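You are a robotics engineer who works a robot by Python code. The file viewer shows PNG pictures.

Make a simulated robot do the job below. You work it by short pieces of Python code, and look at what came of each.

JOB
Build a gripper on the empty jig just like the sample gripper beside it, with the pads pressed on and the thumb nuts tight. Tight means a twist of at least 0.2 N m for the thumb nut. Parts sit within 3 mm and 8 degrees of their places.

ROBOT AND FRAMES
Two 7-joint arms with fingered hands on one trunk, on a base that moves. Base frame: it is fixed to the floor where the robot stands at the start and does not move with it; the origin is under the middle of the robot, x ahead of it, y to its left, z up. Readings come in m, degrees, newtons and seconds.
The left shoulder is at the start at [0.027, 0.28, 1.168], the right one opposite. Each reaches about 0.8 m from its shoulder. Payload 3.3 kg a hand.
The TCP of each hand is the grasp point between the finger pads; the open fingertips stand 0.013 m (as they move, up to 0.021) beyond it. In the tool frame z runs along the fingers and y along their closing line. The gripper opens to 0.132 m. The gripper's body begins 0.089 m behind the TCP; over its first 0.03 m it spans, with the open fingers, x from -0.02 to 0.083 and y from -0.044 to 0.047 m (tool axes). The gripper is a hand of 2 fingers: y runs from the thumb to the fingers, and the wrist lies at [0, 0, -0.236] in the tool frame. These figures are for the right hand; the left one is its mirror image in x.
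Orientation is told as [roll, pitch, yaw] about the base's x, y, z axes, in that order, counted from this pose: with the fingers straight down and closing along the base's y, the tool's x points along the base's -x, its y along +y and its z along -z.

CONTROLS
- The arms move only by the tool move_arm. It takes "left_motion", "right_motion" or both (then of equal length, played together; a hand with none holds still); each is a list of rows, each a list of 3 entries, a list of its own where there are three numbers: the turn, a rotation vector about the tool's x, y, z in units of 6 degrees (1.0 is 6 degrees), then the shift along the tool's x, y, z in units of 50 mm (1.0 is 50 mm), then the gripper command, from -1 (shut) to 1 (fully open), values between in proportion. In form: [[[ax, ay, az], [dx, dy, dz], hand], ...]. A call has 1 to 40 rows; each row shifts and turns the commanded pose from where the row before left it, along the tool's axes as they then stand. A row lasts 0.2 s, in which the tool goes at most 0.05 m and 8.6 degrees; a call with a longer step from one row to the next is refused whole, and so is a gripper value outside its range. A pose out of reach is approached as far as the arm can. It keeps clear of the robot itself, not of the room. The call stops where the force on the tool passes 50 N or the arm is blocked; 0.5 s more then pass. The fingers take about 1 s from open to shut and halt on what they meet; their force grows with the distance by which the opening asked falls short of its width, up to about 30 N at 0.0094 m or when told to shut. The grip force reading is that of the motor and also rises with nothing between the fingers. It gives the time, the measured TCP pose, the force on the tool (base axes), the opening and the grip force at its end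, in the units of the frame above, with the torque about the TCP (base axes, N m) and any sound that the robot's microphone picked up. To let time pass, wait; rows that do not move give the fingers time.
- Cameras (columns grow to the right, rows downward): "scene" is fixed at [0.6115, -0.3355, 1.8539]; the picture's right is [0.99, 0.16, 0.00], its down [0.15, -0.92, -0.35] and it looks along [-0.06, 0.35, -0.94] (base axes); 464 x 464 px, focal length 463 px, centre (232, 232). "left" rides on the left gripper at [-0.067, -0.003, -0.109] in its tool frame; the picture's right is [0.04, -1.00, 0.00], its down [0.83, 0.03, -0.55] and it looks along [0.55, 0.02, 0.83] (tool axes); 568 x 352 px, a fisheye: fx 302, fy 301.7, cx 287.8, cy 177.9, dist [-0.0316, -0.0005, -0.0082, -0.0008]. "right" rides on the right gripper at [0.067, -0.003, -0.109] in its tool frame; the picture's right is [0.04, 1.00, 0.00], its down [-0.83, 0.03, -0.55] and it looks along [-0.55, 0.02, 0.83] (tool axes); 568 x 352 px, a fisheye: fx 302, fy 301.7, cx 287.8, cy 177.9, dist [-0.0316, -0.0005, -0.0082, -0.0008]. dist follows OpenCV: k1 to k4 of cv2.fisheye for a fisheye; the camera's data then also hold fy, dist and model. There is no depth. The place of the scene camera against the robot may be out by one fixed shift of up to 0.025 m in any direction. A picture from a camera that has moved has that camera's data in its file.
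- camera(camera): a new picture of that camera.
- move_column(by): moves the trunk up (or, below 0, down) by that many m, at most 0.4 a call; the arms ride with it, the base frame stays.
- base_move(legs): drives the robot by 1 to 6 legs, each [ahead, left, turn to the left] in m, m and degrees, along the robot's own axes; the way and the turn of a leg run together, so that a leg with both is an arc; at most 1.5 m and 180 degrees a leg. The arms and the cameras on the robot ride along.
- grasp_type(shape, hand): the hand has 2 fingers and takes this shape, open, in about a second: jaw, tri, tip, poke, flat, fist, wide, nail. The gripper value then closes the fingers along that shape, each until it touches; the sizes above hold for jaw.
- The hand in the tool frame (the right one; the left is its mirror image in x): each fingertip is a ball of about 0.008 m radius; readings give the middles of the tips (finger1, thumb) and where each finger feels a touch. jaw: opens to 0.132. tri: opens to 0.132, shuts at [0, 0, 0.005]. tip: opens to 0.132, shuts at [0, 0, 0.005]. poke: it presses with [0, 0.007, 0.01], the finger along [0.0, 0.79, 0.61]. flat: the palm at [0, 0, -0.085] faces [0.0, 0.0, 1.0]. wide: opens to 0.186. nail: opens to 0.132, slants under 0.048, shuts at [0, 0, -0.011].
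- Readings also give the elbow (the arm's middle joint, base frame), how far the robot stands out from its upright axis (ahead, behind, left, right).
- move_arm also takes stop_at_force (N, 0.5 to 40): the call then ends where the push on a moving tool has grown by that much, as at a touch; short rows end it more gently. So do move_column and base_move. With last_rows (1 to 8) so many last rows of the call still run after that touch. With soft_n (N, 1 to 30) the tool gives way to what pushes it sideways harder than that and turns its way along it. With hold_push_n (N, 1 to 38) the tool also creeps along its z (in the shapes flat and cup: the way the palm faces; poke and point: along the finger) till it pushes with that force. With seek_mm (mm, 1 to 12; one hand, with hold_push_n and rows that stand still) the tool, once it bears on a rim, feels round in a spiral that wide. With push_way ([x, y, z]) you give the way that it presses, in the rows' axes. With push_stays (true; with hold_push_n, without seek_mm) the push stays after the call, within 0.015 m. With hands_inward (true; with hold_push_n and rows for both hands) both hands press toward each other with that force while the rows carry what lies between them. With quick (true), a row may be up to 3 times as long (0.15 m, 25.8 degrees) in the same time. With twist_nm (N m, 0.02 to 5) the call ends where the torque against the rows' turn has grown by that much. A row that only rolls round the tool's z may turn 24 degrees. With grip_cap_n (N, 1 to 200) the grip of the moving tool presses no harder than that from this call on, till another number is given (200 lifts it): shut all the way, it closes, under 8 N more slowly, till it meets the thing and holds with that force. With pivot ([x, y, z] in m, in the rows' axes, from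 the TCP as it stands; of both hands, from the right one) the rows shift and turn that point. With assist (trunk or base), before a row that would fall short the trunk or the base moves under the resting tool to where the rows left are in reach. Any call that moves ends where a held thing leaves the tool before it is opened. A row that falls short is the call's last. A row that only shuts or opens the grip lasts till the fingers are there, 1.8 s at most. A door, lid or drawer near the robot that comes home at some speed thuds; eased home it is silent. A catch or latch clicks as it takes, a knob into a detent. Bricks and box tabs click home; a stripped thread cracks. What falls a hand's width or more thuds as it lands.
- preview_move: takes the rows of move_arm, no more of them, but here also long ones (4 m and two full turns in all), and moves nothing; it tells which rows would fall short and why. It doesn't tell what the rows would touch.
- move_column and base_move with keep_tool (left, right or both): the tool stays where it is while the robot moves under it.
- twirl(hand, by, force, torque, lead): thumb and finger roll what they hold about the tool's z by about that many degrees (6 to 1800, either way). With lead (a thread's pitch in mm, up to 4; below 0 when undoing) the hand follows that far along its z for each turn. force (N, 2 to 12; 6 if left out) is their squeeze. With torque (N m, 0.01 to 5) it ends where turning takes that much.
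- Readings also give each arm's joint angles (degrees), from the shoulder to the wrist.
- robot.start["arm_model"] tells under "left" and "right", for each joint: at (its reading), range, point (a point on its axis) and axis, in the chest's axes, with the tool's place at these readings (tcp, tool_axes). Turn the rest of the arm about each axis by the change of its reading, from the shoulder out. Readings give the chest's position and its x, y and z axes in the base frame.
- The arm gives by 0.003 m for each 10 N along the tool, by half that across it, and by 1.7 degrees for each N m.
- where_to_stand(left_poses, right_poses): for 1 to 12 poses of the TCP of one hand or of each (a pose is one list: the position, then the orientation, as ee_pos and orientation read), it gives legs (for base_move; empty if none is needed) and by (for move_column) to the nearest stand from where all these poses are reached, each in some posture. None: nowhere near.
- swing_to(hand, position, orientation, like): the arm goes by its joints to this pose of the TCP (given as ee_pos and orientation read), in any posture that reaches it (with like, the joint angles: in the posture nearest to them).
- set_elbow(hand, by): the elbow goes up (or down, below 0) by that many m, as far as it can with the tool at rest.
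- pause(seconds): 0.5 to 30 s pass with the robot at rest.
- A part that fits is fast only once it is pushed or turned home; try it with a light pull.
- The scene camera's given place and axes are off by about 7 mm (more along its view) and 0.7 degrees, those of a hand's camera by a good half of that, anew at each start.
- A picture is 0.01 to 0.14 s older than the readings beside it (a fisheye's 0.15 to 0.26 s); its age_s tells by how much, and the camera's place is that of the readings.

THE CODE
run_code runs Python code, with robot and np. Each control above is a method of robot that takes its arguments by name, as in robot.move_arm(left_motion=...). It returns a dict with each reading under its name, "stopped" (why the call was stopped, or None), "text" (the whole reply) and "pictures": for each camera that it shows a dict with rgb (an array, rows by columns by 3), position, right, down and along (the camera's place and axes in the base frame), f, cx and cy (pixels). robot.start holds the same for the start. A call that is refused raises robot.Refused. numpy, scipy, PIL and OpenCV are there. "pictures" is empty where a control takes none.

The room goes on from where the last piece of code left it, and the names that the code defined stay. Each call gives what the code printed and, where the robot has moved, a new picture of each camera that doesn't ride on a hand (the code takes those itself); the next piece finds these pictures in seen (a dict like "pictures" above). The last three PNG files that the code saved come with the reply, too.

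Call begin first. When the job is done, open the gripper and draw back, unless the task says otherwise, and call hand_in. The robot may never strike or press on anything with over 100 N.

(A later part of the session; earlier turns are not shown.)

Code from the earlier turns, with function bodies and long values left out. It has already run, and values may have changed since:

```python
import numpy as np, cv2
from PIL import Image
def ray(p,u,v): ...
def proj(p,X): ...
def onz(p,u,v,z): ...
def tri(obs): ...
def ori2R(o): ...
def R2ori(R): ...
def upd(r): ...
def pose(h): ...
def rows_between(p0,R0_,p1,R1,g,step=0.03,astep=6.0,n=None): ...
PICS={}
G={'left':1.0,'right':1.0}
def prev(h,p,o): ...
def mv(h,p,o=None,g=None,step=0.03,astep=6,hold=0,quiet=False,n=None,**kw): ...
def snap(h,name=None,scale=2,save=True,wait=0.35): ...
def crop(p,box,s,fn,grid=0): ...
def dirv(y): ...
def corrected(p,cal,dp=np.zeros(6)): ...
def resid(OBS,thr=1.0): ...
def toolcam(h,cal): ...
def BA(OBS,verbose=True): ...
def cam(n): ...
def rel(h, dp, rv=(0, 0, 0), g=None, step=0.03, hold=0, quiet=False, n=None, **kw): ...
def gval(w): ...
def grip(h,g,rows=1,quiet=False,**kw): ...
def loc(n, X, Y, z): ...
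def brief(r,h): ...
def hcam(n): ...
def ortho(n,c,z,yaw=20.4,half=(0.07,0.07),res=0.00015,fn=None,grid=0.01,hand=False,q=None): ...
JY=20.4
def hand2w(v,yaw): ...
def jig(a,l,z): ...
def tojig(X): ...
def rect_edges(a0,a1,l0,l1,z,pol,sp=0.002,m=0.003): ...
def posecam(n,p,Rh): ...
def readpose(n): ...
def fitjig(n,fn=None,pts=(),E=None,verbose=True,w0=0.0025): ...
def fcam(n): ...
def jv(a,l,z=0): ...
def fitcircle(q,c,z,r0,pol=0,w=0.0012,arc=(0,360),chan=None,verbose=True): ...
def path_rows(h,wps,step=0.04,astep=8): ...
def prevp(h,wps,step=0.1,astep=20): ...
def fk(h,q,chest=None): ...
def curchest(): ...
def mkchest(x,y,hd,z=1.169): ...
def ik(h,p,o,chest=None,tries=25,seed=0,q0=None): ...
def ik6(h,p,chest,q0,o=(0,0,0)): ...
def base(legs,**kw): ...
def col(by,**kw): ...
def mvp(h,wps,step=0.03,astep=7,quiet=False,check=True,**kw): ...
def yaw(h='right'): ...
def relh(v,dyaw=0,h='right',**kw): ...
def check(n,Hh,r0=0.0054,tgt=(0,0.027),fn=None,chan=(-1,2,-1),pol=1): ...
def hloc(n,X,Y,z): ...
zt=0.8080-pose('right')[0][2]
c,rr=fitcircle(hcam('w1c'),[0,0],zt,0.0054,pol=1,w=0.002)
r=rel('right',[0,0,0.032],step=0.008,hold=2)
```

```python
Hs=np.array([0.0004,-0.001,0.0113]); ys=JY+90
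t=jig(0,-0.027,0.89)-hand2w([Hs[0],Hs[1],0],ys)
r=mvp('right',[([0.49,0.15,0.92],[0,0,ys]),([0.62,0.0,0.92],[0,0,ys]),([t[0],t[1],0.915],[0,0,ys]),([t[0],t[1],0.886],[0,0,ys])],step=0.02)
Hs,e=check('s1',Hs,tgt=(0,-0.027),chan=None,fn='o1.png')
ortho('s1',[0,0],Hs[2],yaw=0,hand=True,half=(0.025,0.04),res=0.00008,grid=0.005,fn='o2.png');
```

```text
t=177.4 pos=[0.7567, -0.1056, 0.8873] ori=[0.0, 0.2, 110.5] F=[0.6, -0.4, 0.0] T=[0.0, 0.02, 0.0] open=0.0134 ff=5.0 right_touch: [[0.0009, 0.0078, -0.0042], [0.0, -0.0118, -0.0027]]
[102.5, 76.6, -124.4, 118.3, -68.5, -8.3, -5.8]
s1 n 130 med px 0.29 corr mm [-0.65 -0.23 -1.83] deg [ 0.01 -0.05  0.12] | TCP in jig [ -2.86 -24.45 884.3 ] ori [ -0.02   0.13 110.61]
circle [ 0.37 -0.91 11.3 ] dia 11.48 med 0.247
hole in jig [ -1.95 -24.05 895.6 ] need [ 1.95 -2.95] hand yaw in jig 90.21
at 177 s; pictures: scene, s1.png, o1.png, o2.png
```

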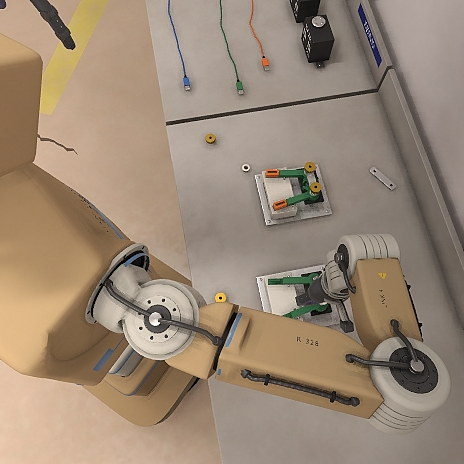

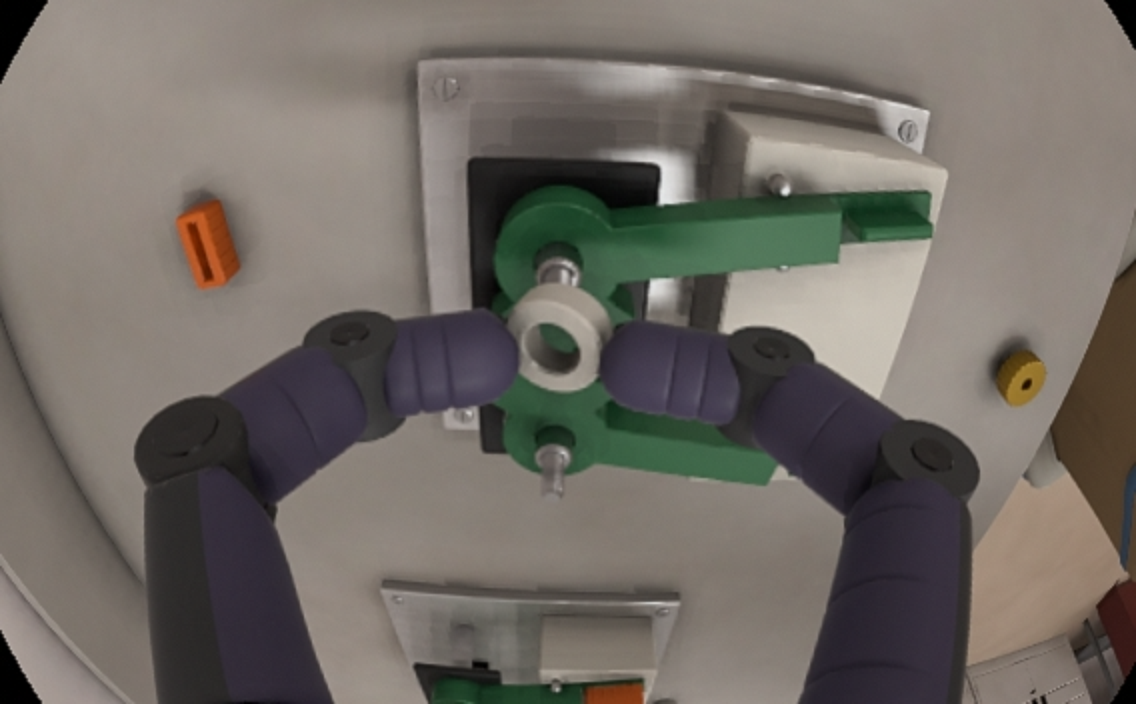

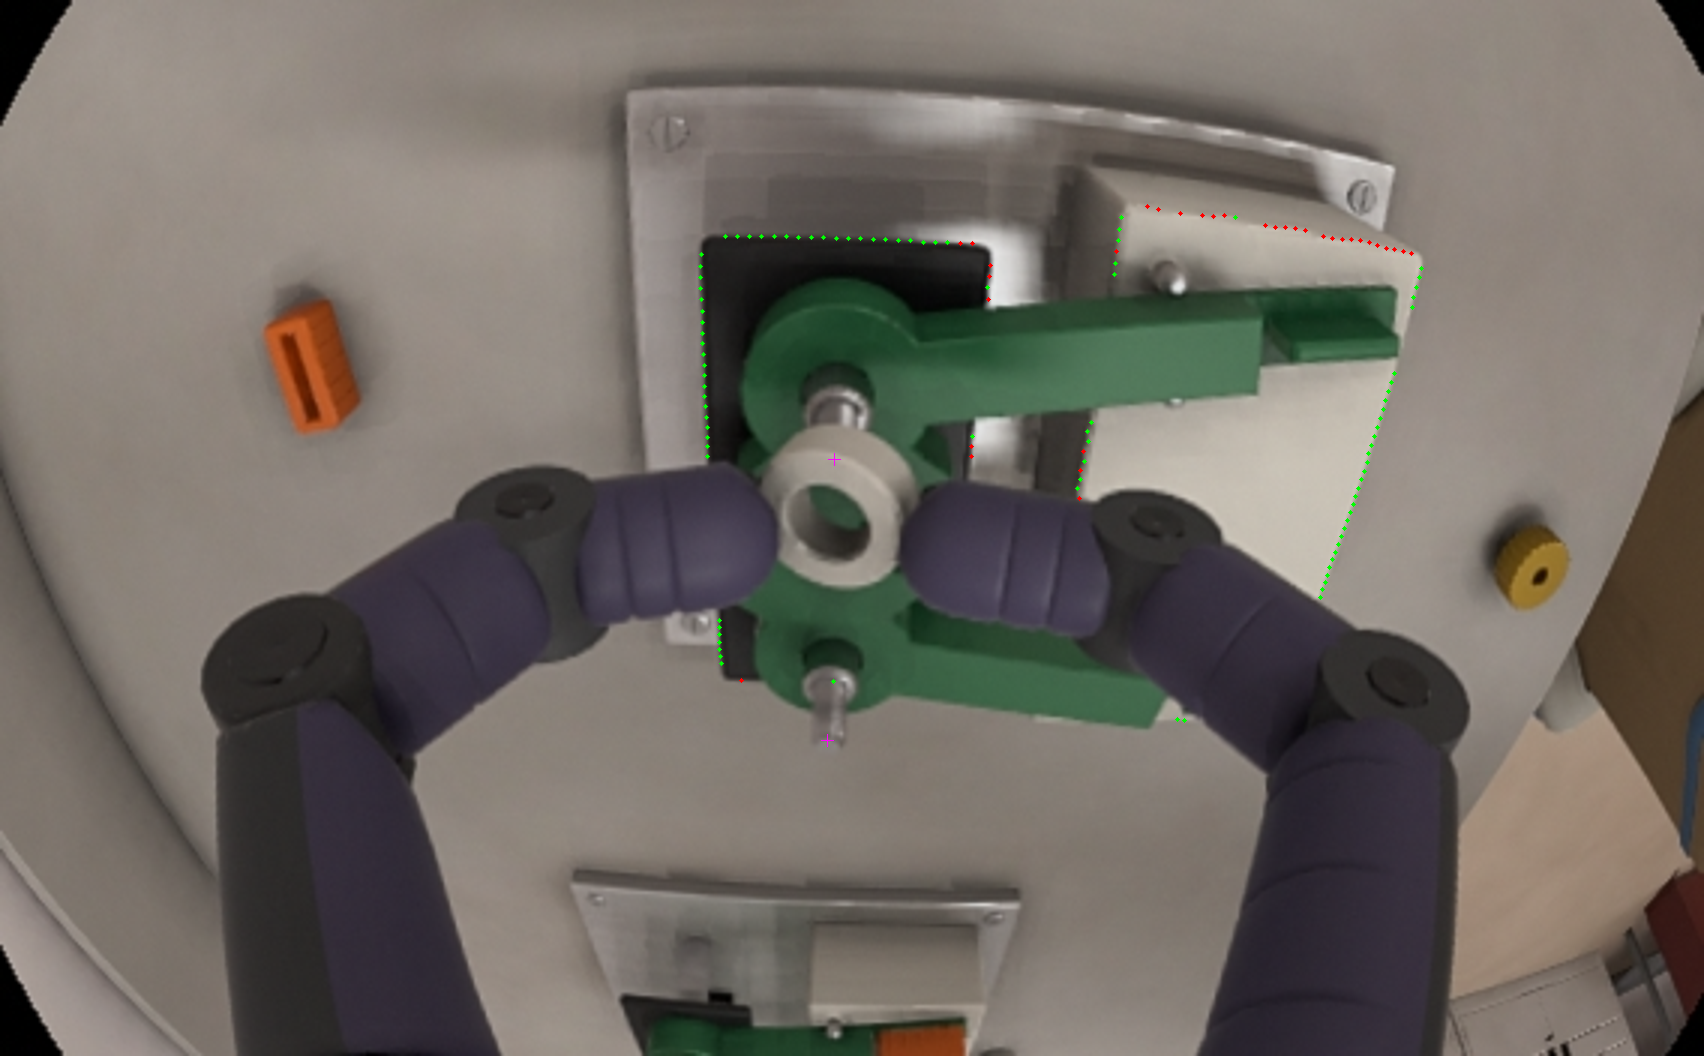

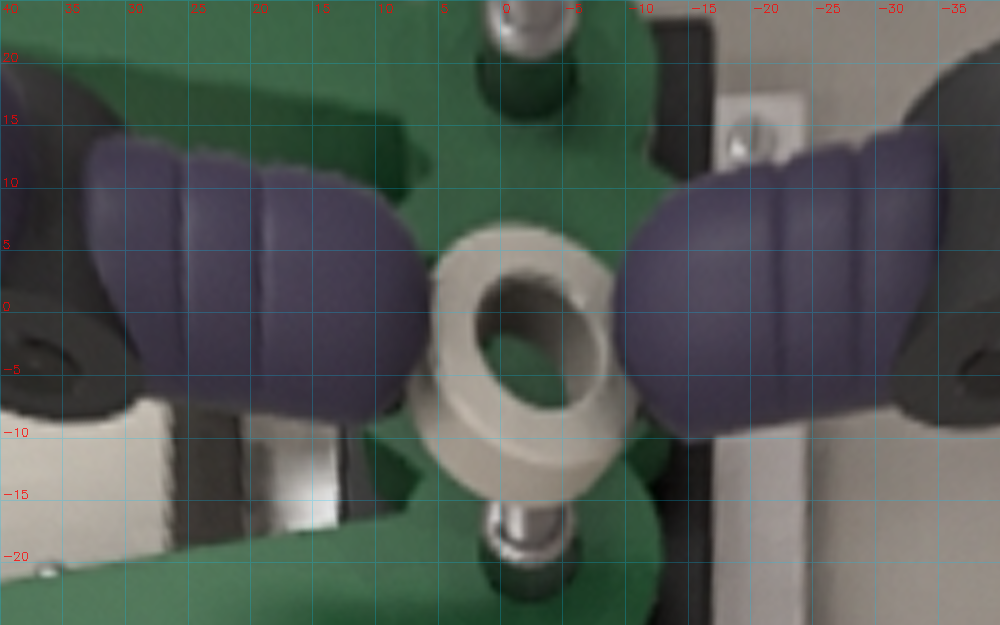

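```python
r=rel('right',jv(0.0008,-0.0030,0),hold=1)
snap('right','s2'); fitjig('s2')
r=rel('right',jv(0,0,-0.013),step=0.0015,stop_at_force=2)
snap('right','s3'); fitjig('s3')
ortho('s3',[0,0],0.007,yaw=0,hand=True,half=(0.025,0.04),res=0.00008,grid=0.005,fn='o2.png');
```

```text
t=178.3 pos=[0.7579, -0.1077, 0.8856] ori=[0.0, 0.2, 110.5] F=[-0.1, 0.7, 0.5] T=[-0.02, 0.03, -0.01] open=0.0133 ff=4.9 right_touch: [[0.0014, 0.0081, -0.0032], [-0.0005, -0.012, -0.0025]]
s2 n 130 med px 0.36 corr mm [-0.96 -0.46 -0.09] deg [ 0.01 -0.01  0.12] | TCP in jig [ -3.03 -27.43 884.77] ori [ -0.04   0.17 110.66]
t=180.4 pos=[0.7604, -0.1096, 0.873] ori=[0.0, 0.2, 110.5] F=[-0.9, 1.0, 1.0] T=[-0.03, -0.02, 0.02] open=0.0139 ff=4.9 right_touch: [[0.0, 0.0077, -0.0045], [-0.0001, -0.0106, -0.0038]]
s3 n 116 med px 0.29 corr mm [-1.65 -0.56 -0.55] deg [-0.01 -0.01  0.08] | TCP in jig [ -1.79 -28.71 872.28] ori [ -0.     0.08 110.59]
at 180 s; pictures: scene, s2.png, s3.png, o2.png
```

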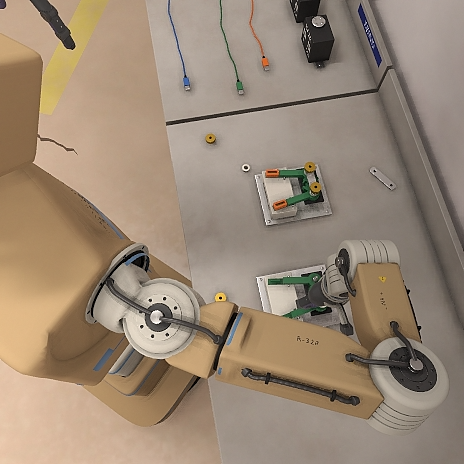

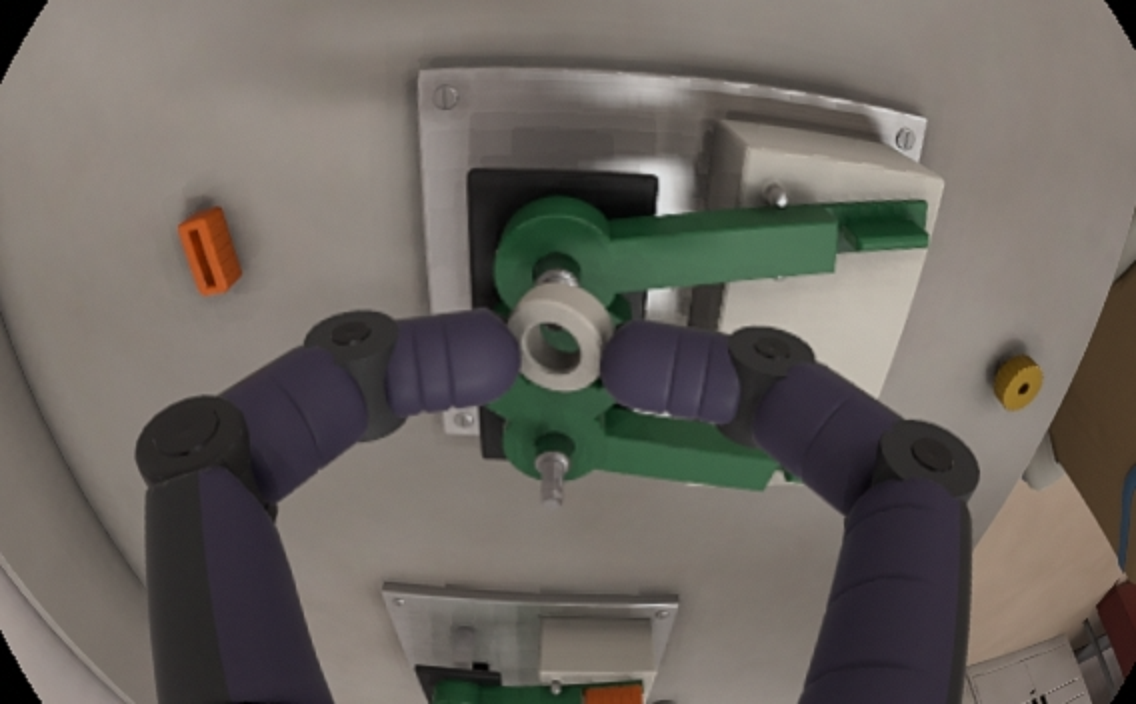

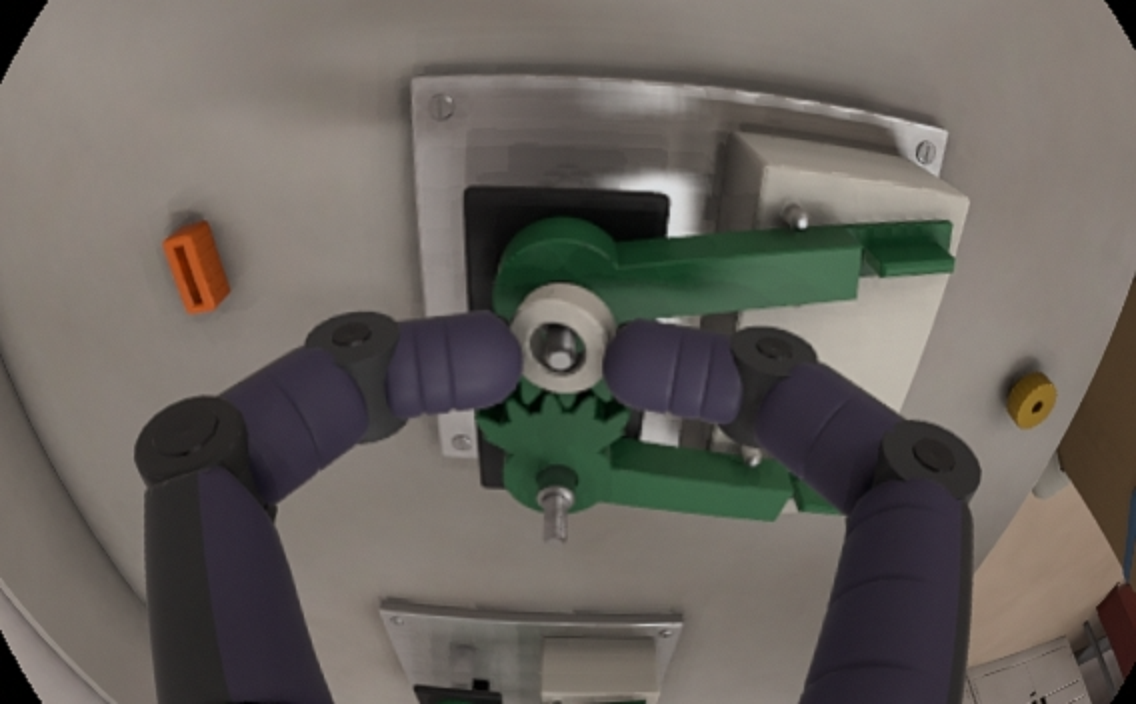

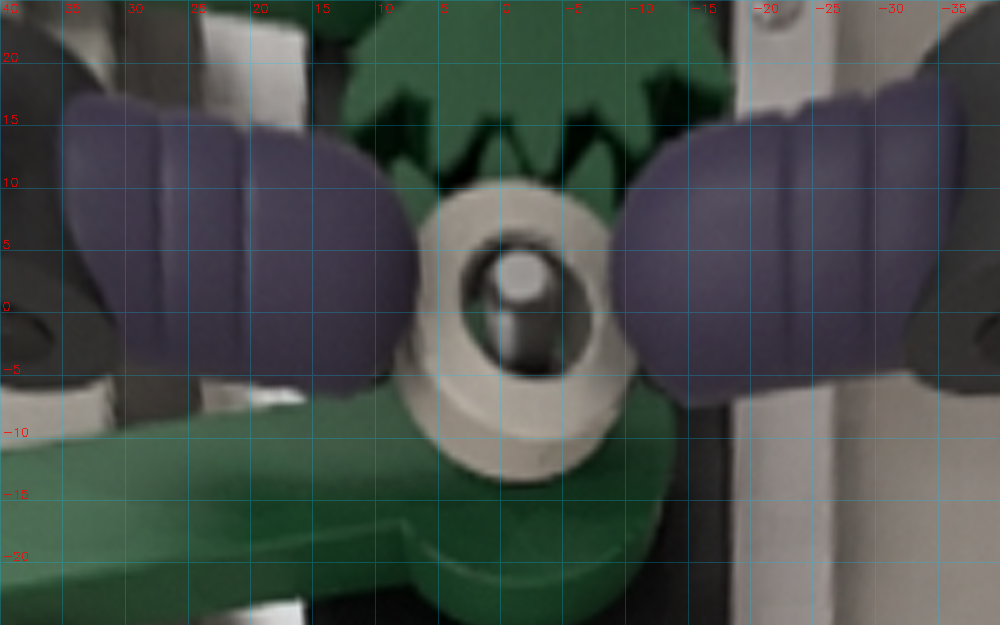

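```python
r=relh([0.0016,-0.0005,-0.002],hold=1)
r=rel('right',jv(0,0,-0.016),step=0.001,stop_at_force=2)
snap('right','s4'); fitjig('s4')
ortho('s4',[0,0],0.007,yaw=0,hand=True,half=(0.025,0.04),res=0.00008,grid=0.005,fn='o2.png');
```

```text
t=180.9 pos=[0.7601, -0.1076, 0.8713] ori=[0.0, 0.2, 110.5] F=[0.0, -0.1, -0.1] T=[-0.03, 0.0, 0.0] open=0.0139 ff=5.0 right_touch: [[0.001, 0.0088, -0.0049], [-0.0001, -0.0109, -0.0042]]
t=182.5 pos=[0.7584, -0.108, 0.8671] ori=[0.0, 0.2, 110.5] F=[0.6, -0.3, 0.5] T=[0.01, 0.01, -0.01] open=0.0141 ff=5.0 stopped in row 5 (right hand): the force on the tool changed by as much as was asked; the commanded pose now lies on the row's line, as far along as the tool got|right_touch: [[-0.0001, 0.0078, -0.0042], [0.0002, -0.0111, -0.0051]]
s4 n 108 med px 0.23 corr mm [-1.06  0.23 -0.68] deg [-0.   -0.01  0.06] | TCP in jig [ -1.72 -26.48 866.39] ori [ -0.05   0.13 110.58]
at 183 s; pictures: scene, s4.png, o2.png
```

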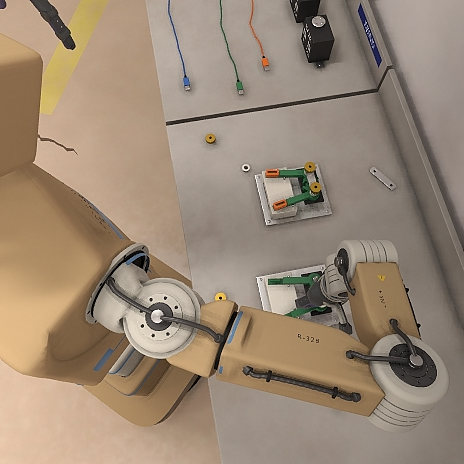

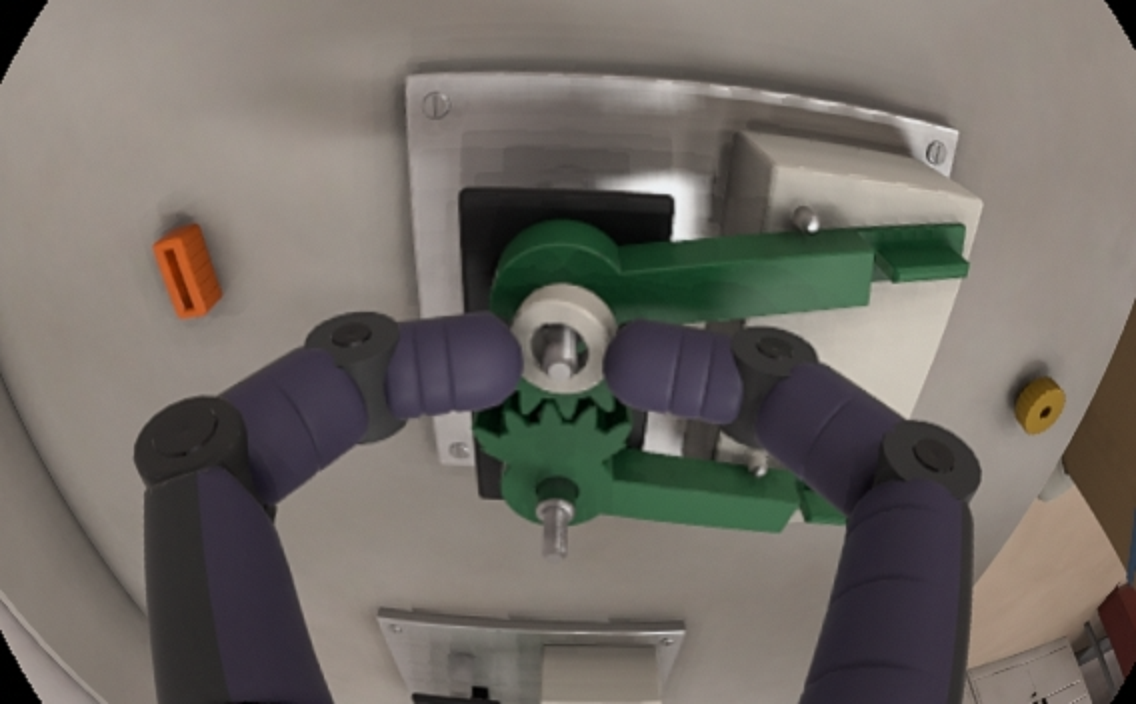

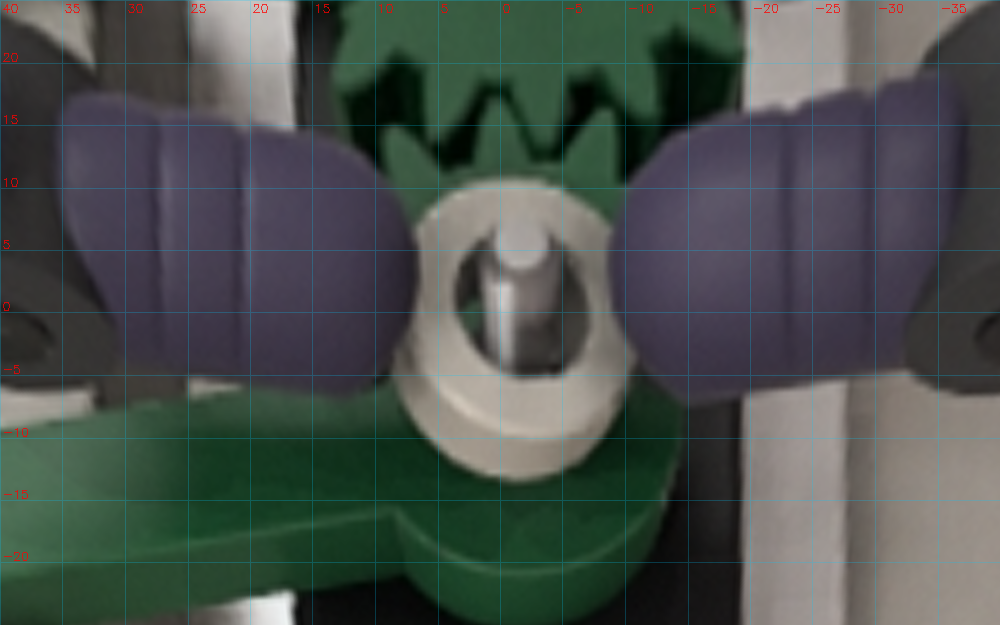

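```python
r=relh([-0.0007,-0.0007,0.0003],hold=1)
r=rel('right',jv(0,0,-0.011),step=0.0007,stop_at_force=3)
snap('right','s5'); fitjig('s5')
ortho('s5',[0,0],0.007,yaw=0,hand=True,half=(0.025,0.04),res=0.00008,grid=0.005,fn='o2.png');
```

```text
t=183.1 pos=[0.76, -0.1082, 0.8673] ori=[0.0, 0.2, 110.5] F=[-1.0, 0.5, 0.5] T=[-0.01, 0.01, 0.0] open=0.0141 ff=5.0 right_touch: [[0.0005, 0.008, -0.0049], [-0.0006, -0.0107, -0.0047]]
t=185.6 pos=[0.7594, -0.1085, 0.864] ori=[0.0, 0.2, 110.5] F=[-0.1, 0.3, 0.5] T=[-0.02, 0.02, -0.04] open=0.0141 ff=5.5 stopped in row 10 (right hand): the force on the tool changed by as much as was asked; the commanded pose now lies on the row's line, as far along as the tool got|right_touch: [[-0.0006, 0.0084, -0.0059], [-0.0002, -0.011, -0.0047]]
s5 n 101 med px 0.23 corr mm [-1.09  0.33 -1.55] deg [-0.01 -0.01  0.04] | TCP in jig [ -0.86 -27.49 861.75] ori [ -0.01   0.16 110.53]
at 186 s; pictures: scene, s5.png, o2.png
```

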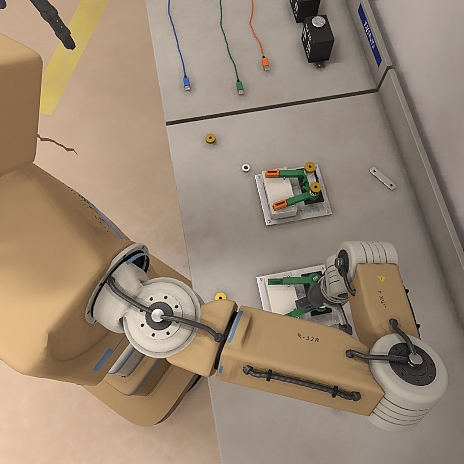

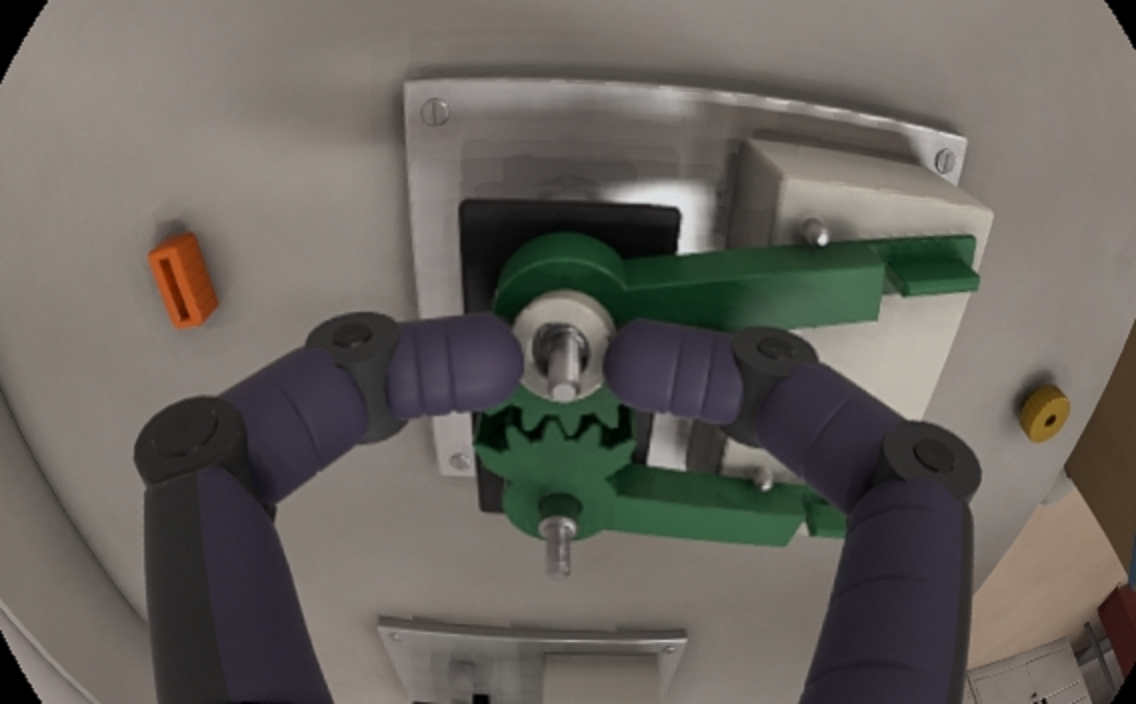

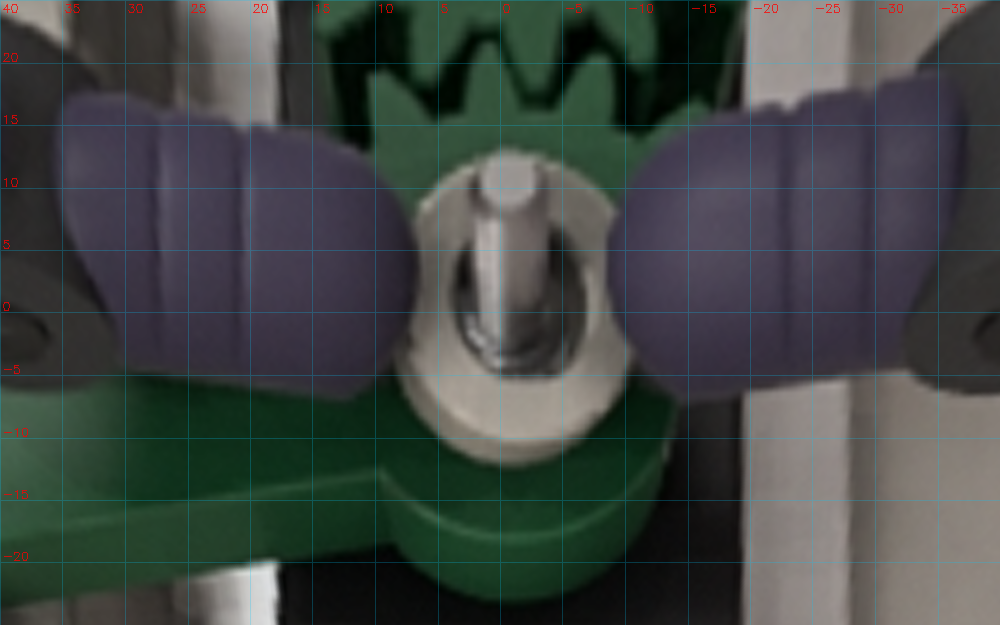

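```python
r=relh([0.0007,0,0.0002],hold=1)
r=rel('right',jv(0,0,-0.008),step=0.0007,stop_at_force=3)
snap('right','s6'); fitjig('s6')
ortho('s6',[0,0],0.007,yaw=0,hand=True,half=(0.025,0.04),res=0.00008,grid=0.005,fn='o2.png');
```

```text
t=186.0 pos=[0.7591, -0.1083, 0.8642] ori=[0.0, 0.2, 110.5] F=[1.4, -0.2, -0.8] T=[0.03, 0.02, 0.0] open=0.0142 ff=4.8 right_touch: [[-0.0004, 0.0079, -0.0063], [-0.0003, -0.0106, -0.005]]
t=187.2 pos=[0.7601, -0.1068, 0.8624] ori=[0.0, 0.2, 110.5] F=[-0.6, -0.9, -0.5] T=[-0.02, -0.02, -0.01] open=0.0142 ff=4.6 stopped in row 3 (right hand): the force on the tool changed by as much as was asked; the commanded pose now lies on the row's line, as far along as the tool got|right_touch: [[0.0006, 0.0084, -0.006], [0.0008, -0.0112, -0.0049]]
s6 n 101 med px 0.22 corr mm [-1.47 -0.24 -0.89] deg [-0.01 -0.    0.06] | TCP in jig [ -0.78 -26.93 861.47] ori [ -0.01   0.15 110.54]
at 187 s; pictures: scene, s6.png, o2.png
```

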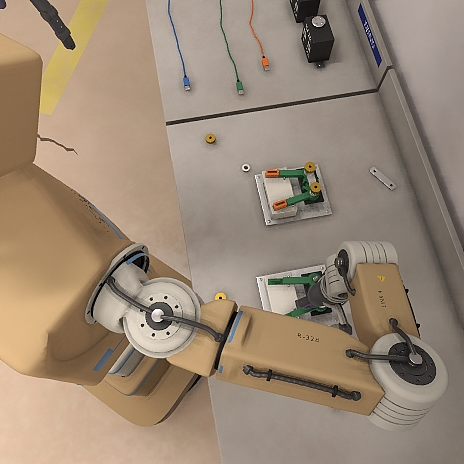

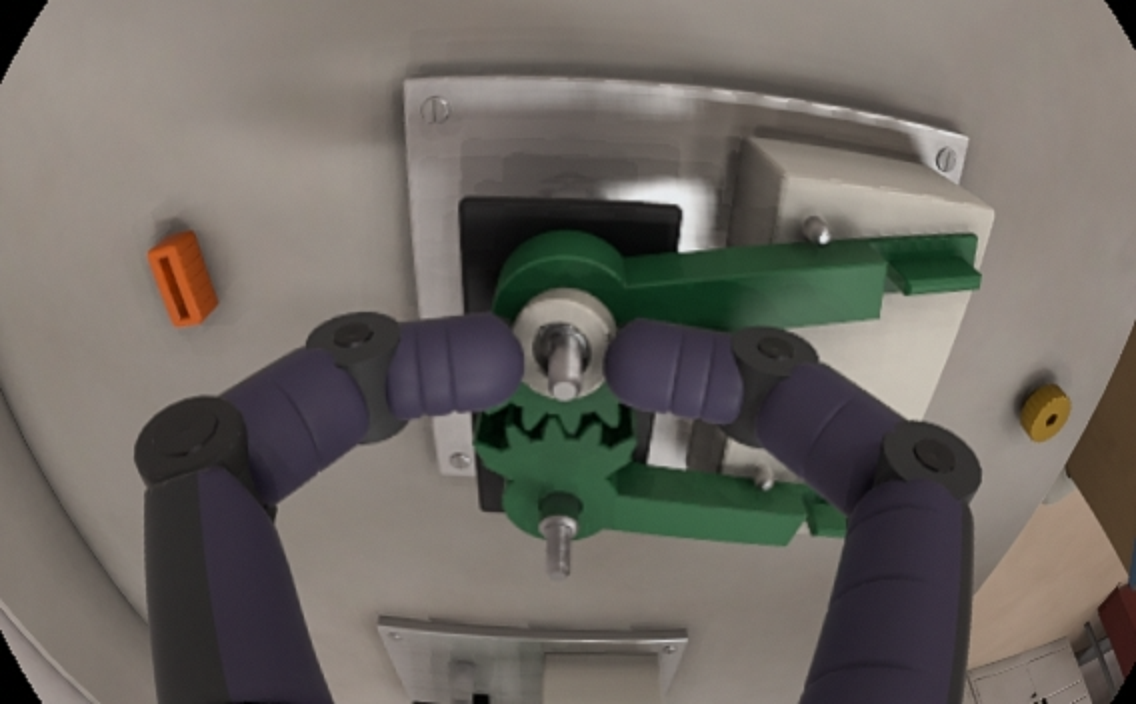

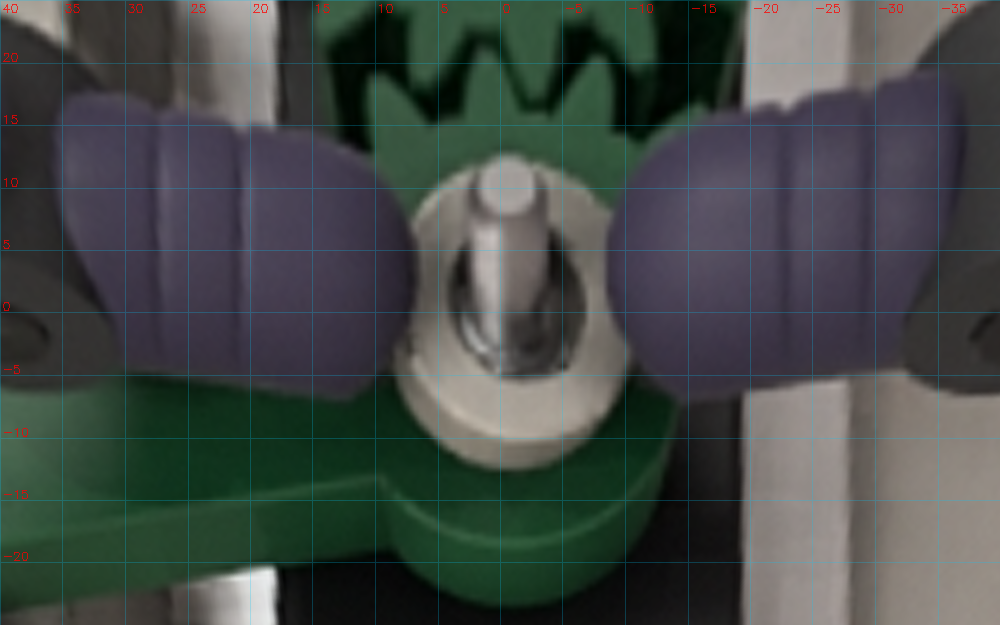

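```python
r=grip('right',gval(0.028),rows=4)
snap('right','s7'); fitjig('s7')
ortho('s7',[0,0],0.003,yaw=0,hand=True,half=(0.025,0.04),res=0.00008,grid=0.005,fn='o2.png');
```

```text
t=188.9 pos=[0.7601, -0.1075, 0.8632] ori=[0.0, 0.2, 110.5] F=[0.0, -0.8, -0.6] T=[0.02, 0.04, -0.01] open=0.027 ff=0.0 right_mean force: [-0.23, 0.11, 0.36]
[[0.0008, 0.0215, -0.0113], [0.0009, -0.0225, -0.0124]]
s7 n 102 med px 0.22 corr mm [-1.41  0.01 -1.75] deg [-0.   -0.02  0.05] | TCP in jig [ -1.11 -27.46 861.07] ori [ -0.04   0.1  110.55]
at 189 s; pictures: scene, s7.png, o2.png
```

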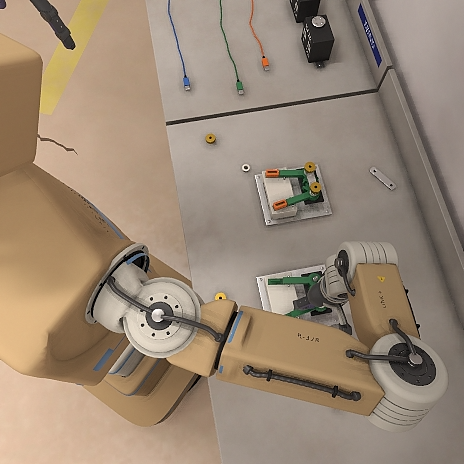

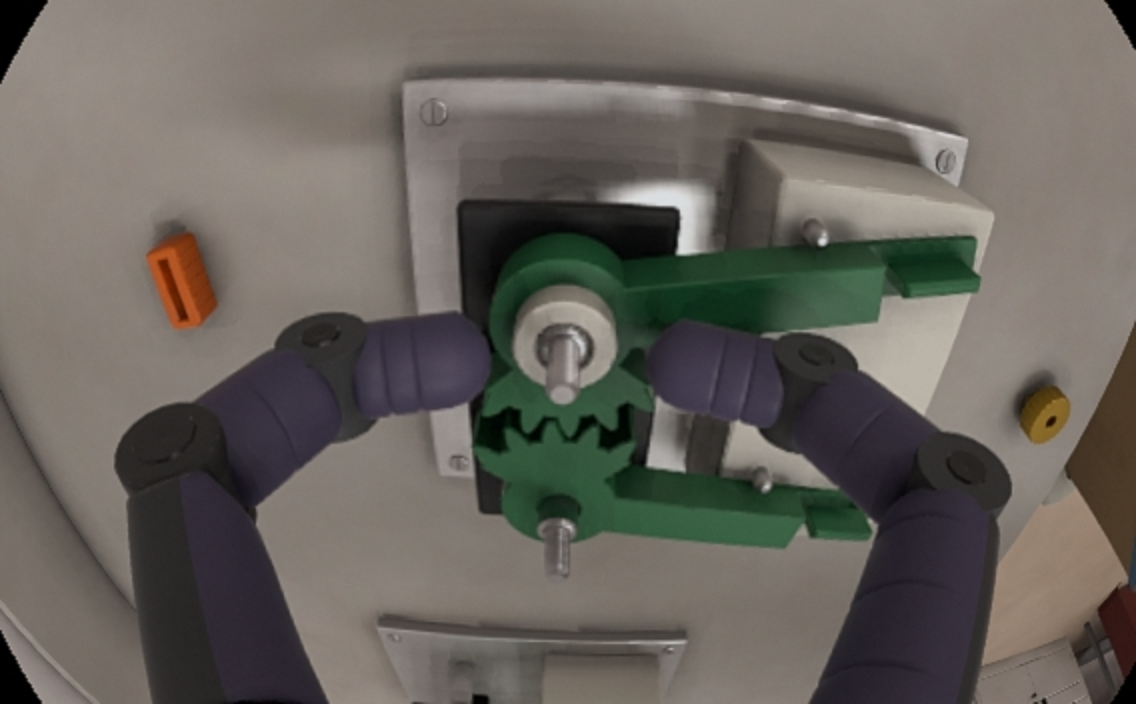

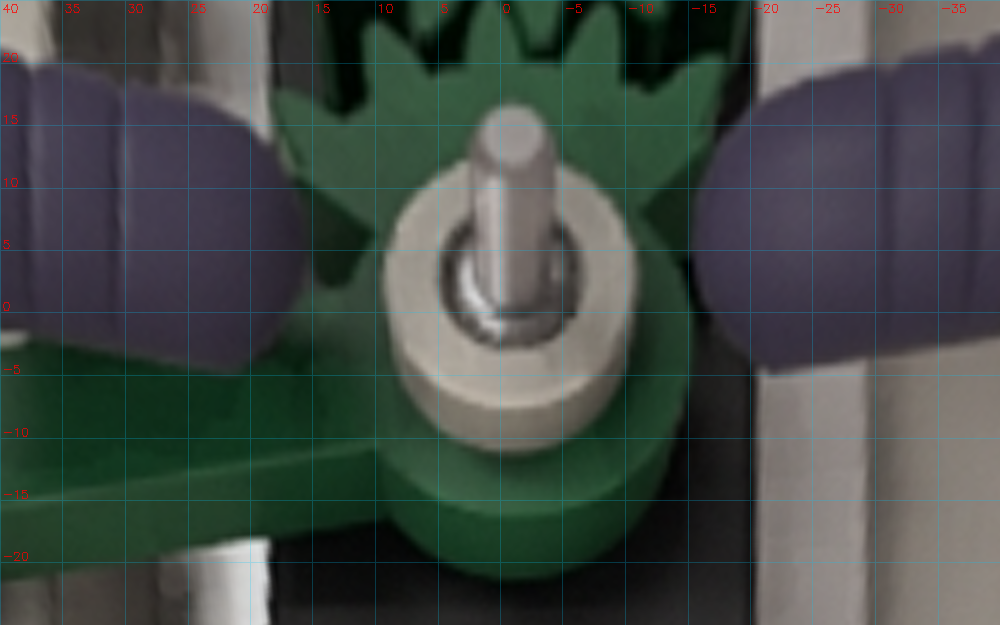

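```python
r=rel('right',[0,0,0.055],step=0.008)
snap('right','s8'); fitjig('s8')
ST_OBS={'a1':{'L':(312,98)},'a2':{'L':(313,115)},'a3':{'L':(290,132),'R':(571,175)},'a4':{'L':(244,151)},'a5':{'L':(220,169),'R':(566,217)},'b1':{'R':(819,112)},'b2':{'R':(872,148),'L':(583,169)},'b3':{'R':(875,141),'L':(578,162)},'b4':{'R':(893,157)},'b5':{'R':(937,184),'L':(582,208)},'s3':{'R':(560,358)},'s4':{'R':(559,369)},'s5':{'R':(565,391)},'s6':{'R':(566,389)},'s7':{'R':(562,393)},'a6':{'L':(468,164),'R':(679,171)},'b6':{'R':(798,99)},
'j1':{'L':(600,224)},'j2':{'R':(383,194),'L':(587,197)},'j3':{'R':(441,404),'L':(600,410)},'j4':{'R':(444,213),'L':(458,374)},'j5':{'L':(670,306),'R':(613,436)},'j7':{'R':(428,298),'L':(616,302)},'j8':{'R':(428,337),'L':(612,341)}}
tiles=[]
for n,o in ST_OBS.items():
    for k,(X,Y) in o.items():
        u,v=X/2-.25,Y/2-.25
        M=np.array([[1/12,0,u-60/12],[0,1/12,v-60/12]])*1.0; M[:,:2]*=1.6; M[0,2]=u-60*1.6/12; M[1,2]=v-60*1.6/12
        t=cv2.warpAffine(PICS[n]['rgb'],M,(120,120),flags=cv2.INTER_CUBIC|cv2.WARP_INVERSE_MAP)
        cv2.drawMarker(t,(60,60),(255,0,0),0,10,1); cv2.putText(t,n+k,(2,12),0,0.45,(255,255,0),1); tiles.append(t)
while len(tiles)%8: tiles.append(np.zeros_like(tiles[0]))
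Image.fromarray(np.vstack([np.hstack(tiles[i:i+8]) for i in range(0,len(tiles),8)])).save('o1.png')
```

```text
t=190.7 pos=[0.7593, -0.1072, 0.9175] ori=[0.0, 0.1, 110.5] F=[0.3, -0.4, 1.0] T=[0.01, 0.01, 0.0] open=0.027 ff=0.2 
s8 n 152 med px 0.33 corr mm [-1.01 -0.17 -1.42] deg [-0.   -0.02  0.08] | TCP in jig [ -0.58 -27.44 915.63] ori [ -0.05   0.06 110.65]
at 191 s; pictures: scene, s8.png, o1.png
```

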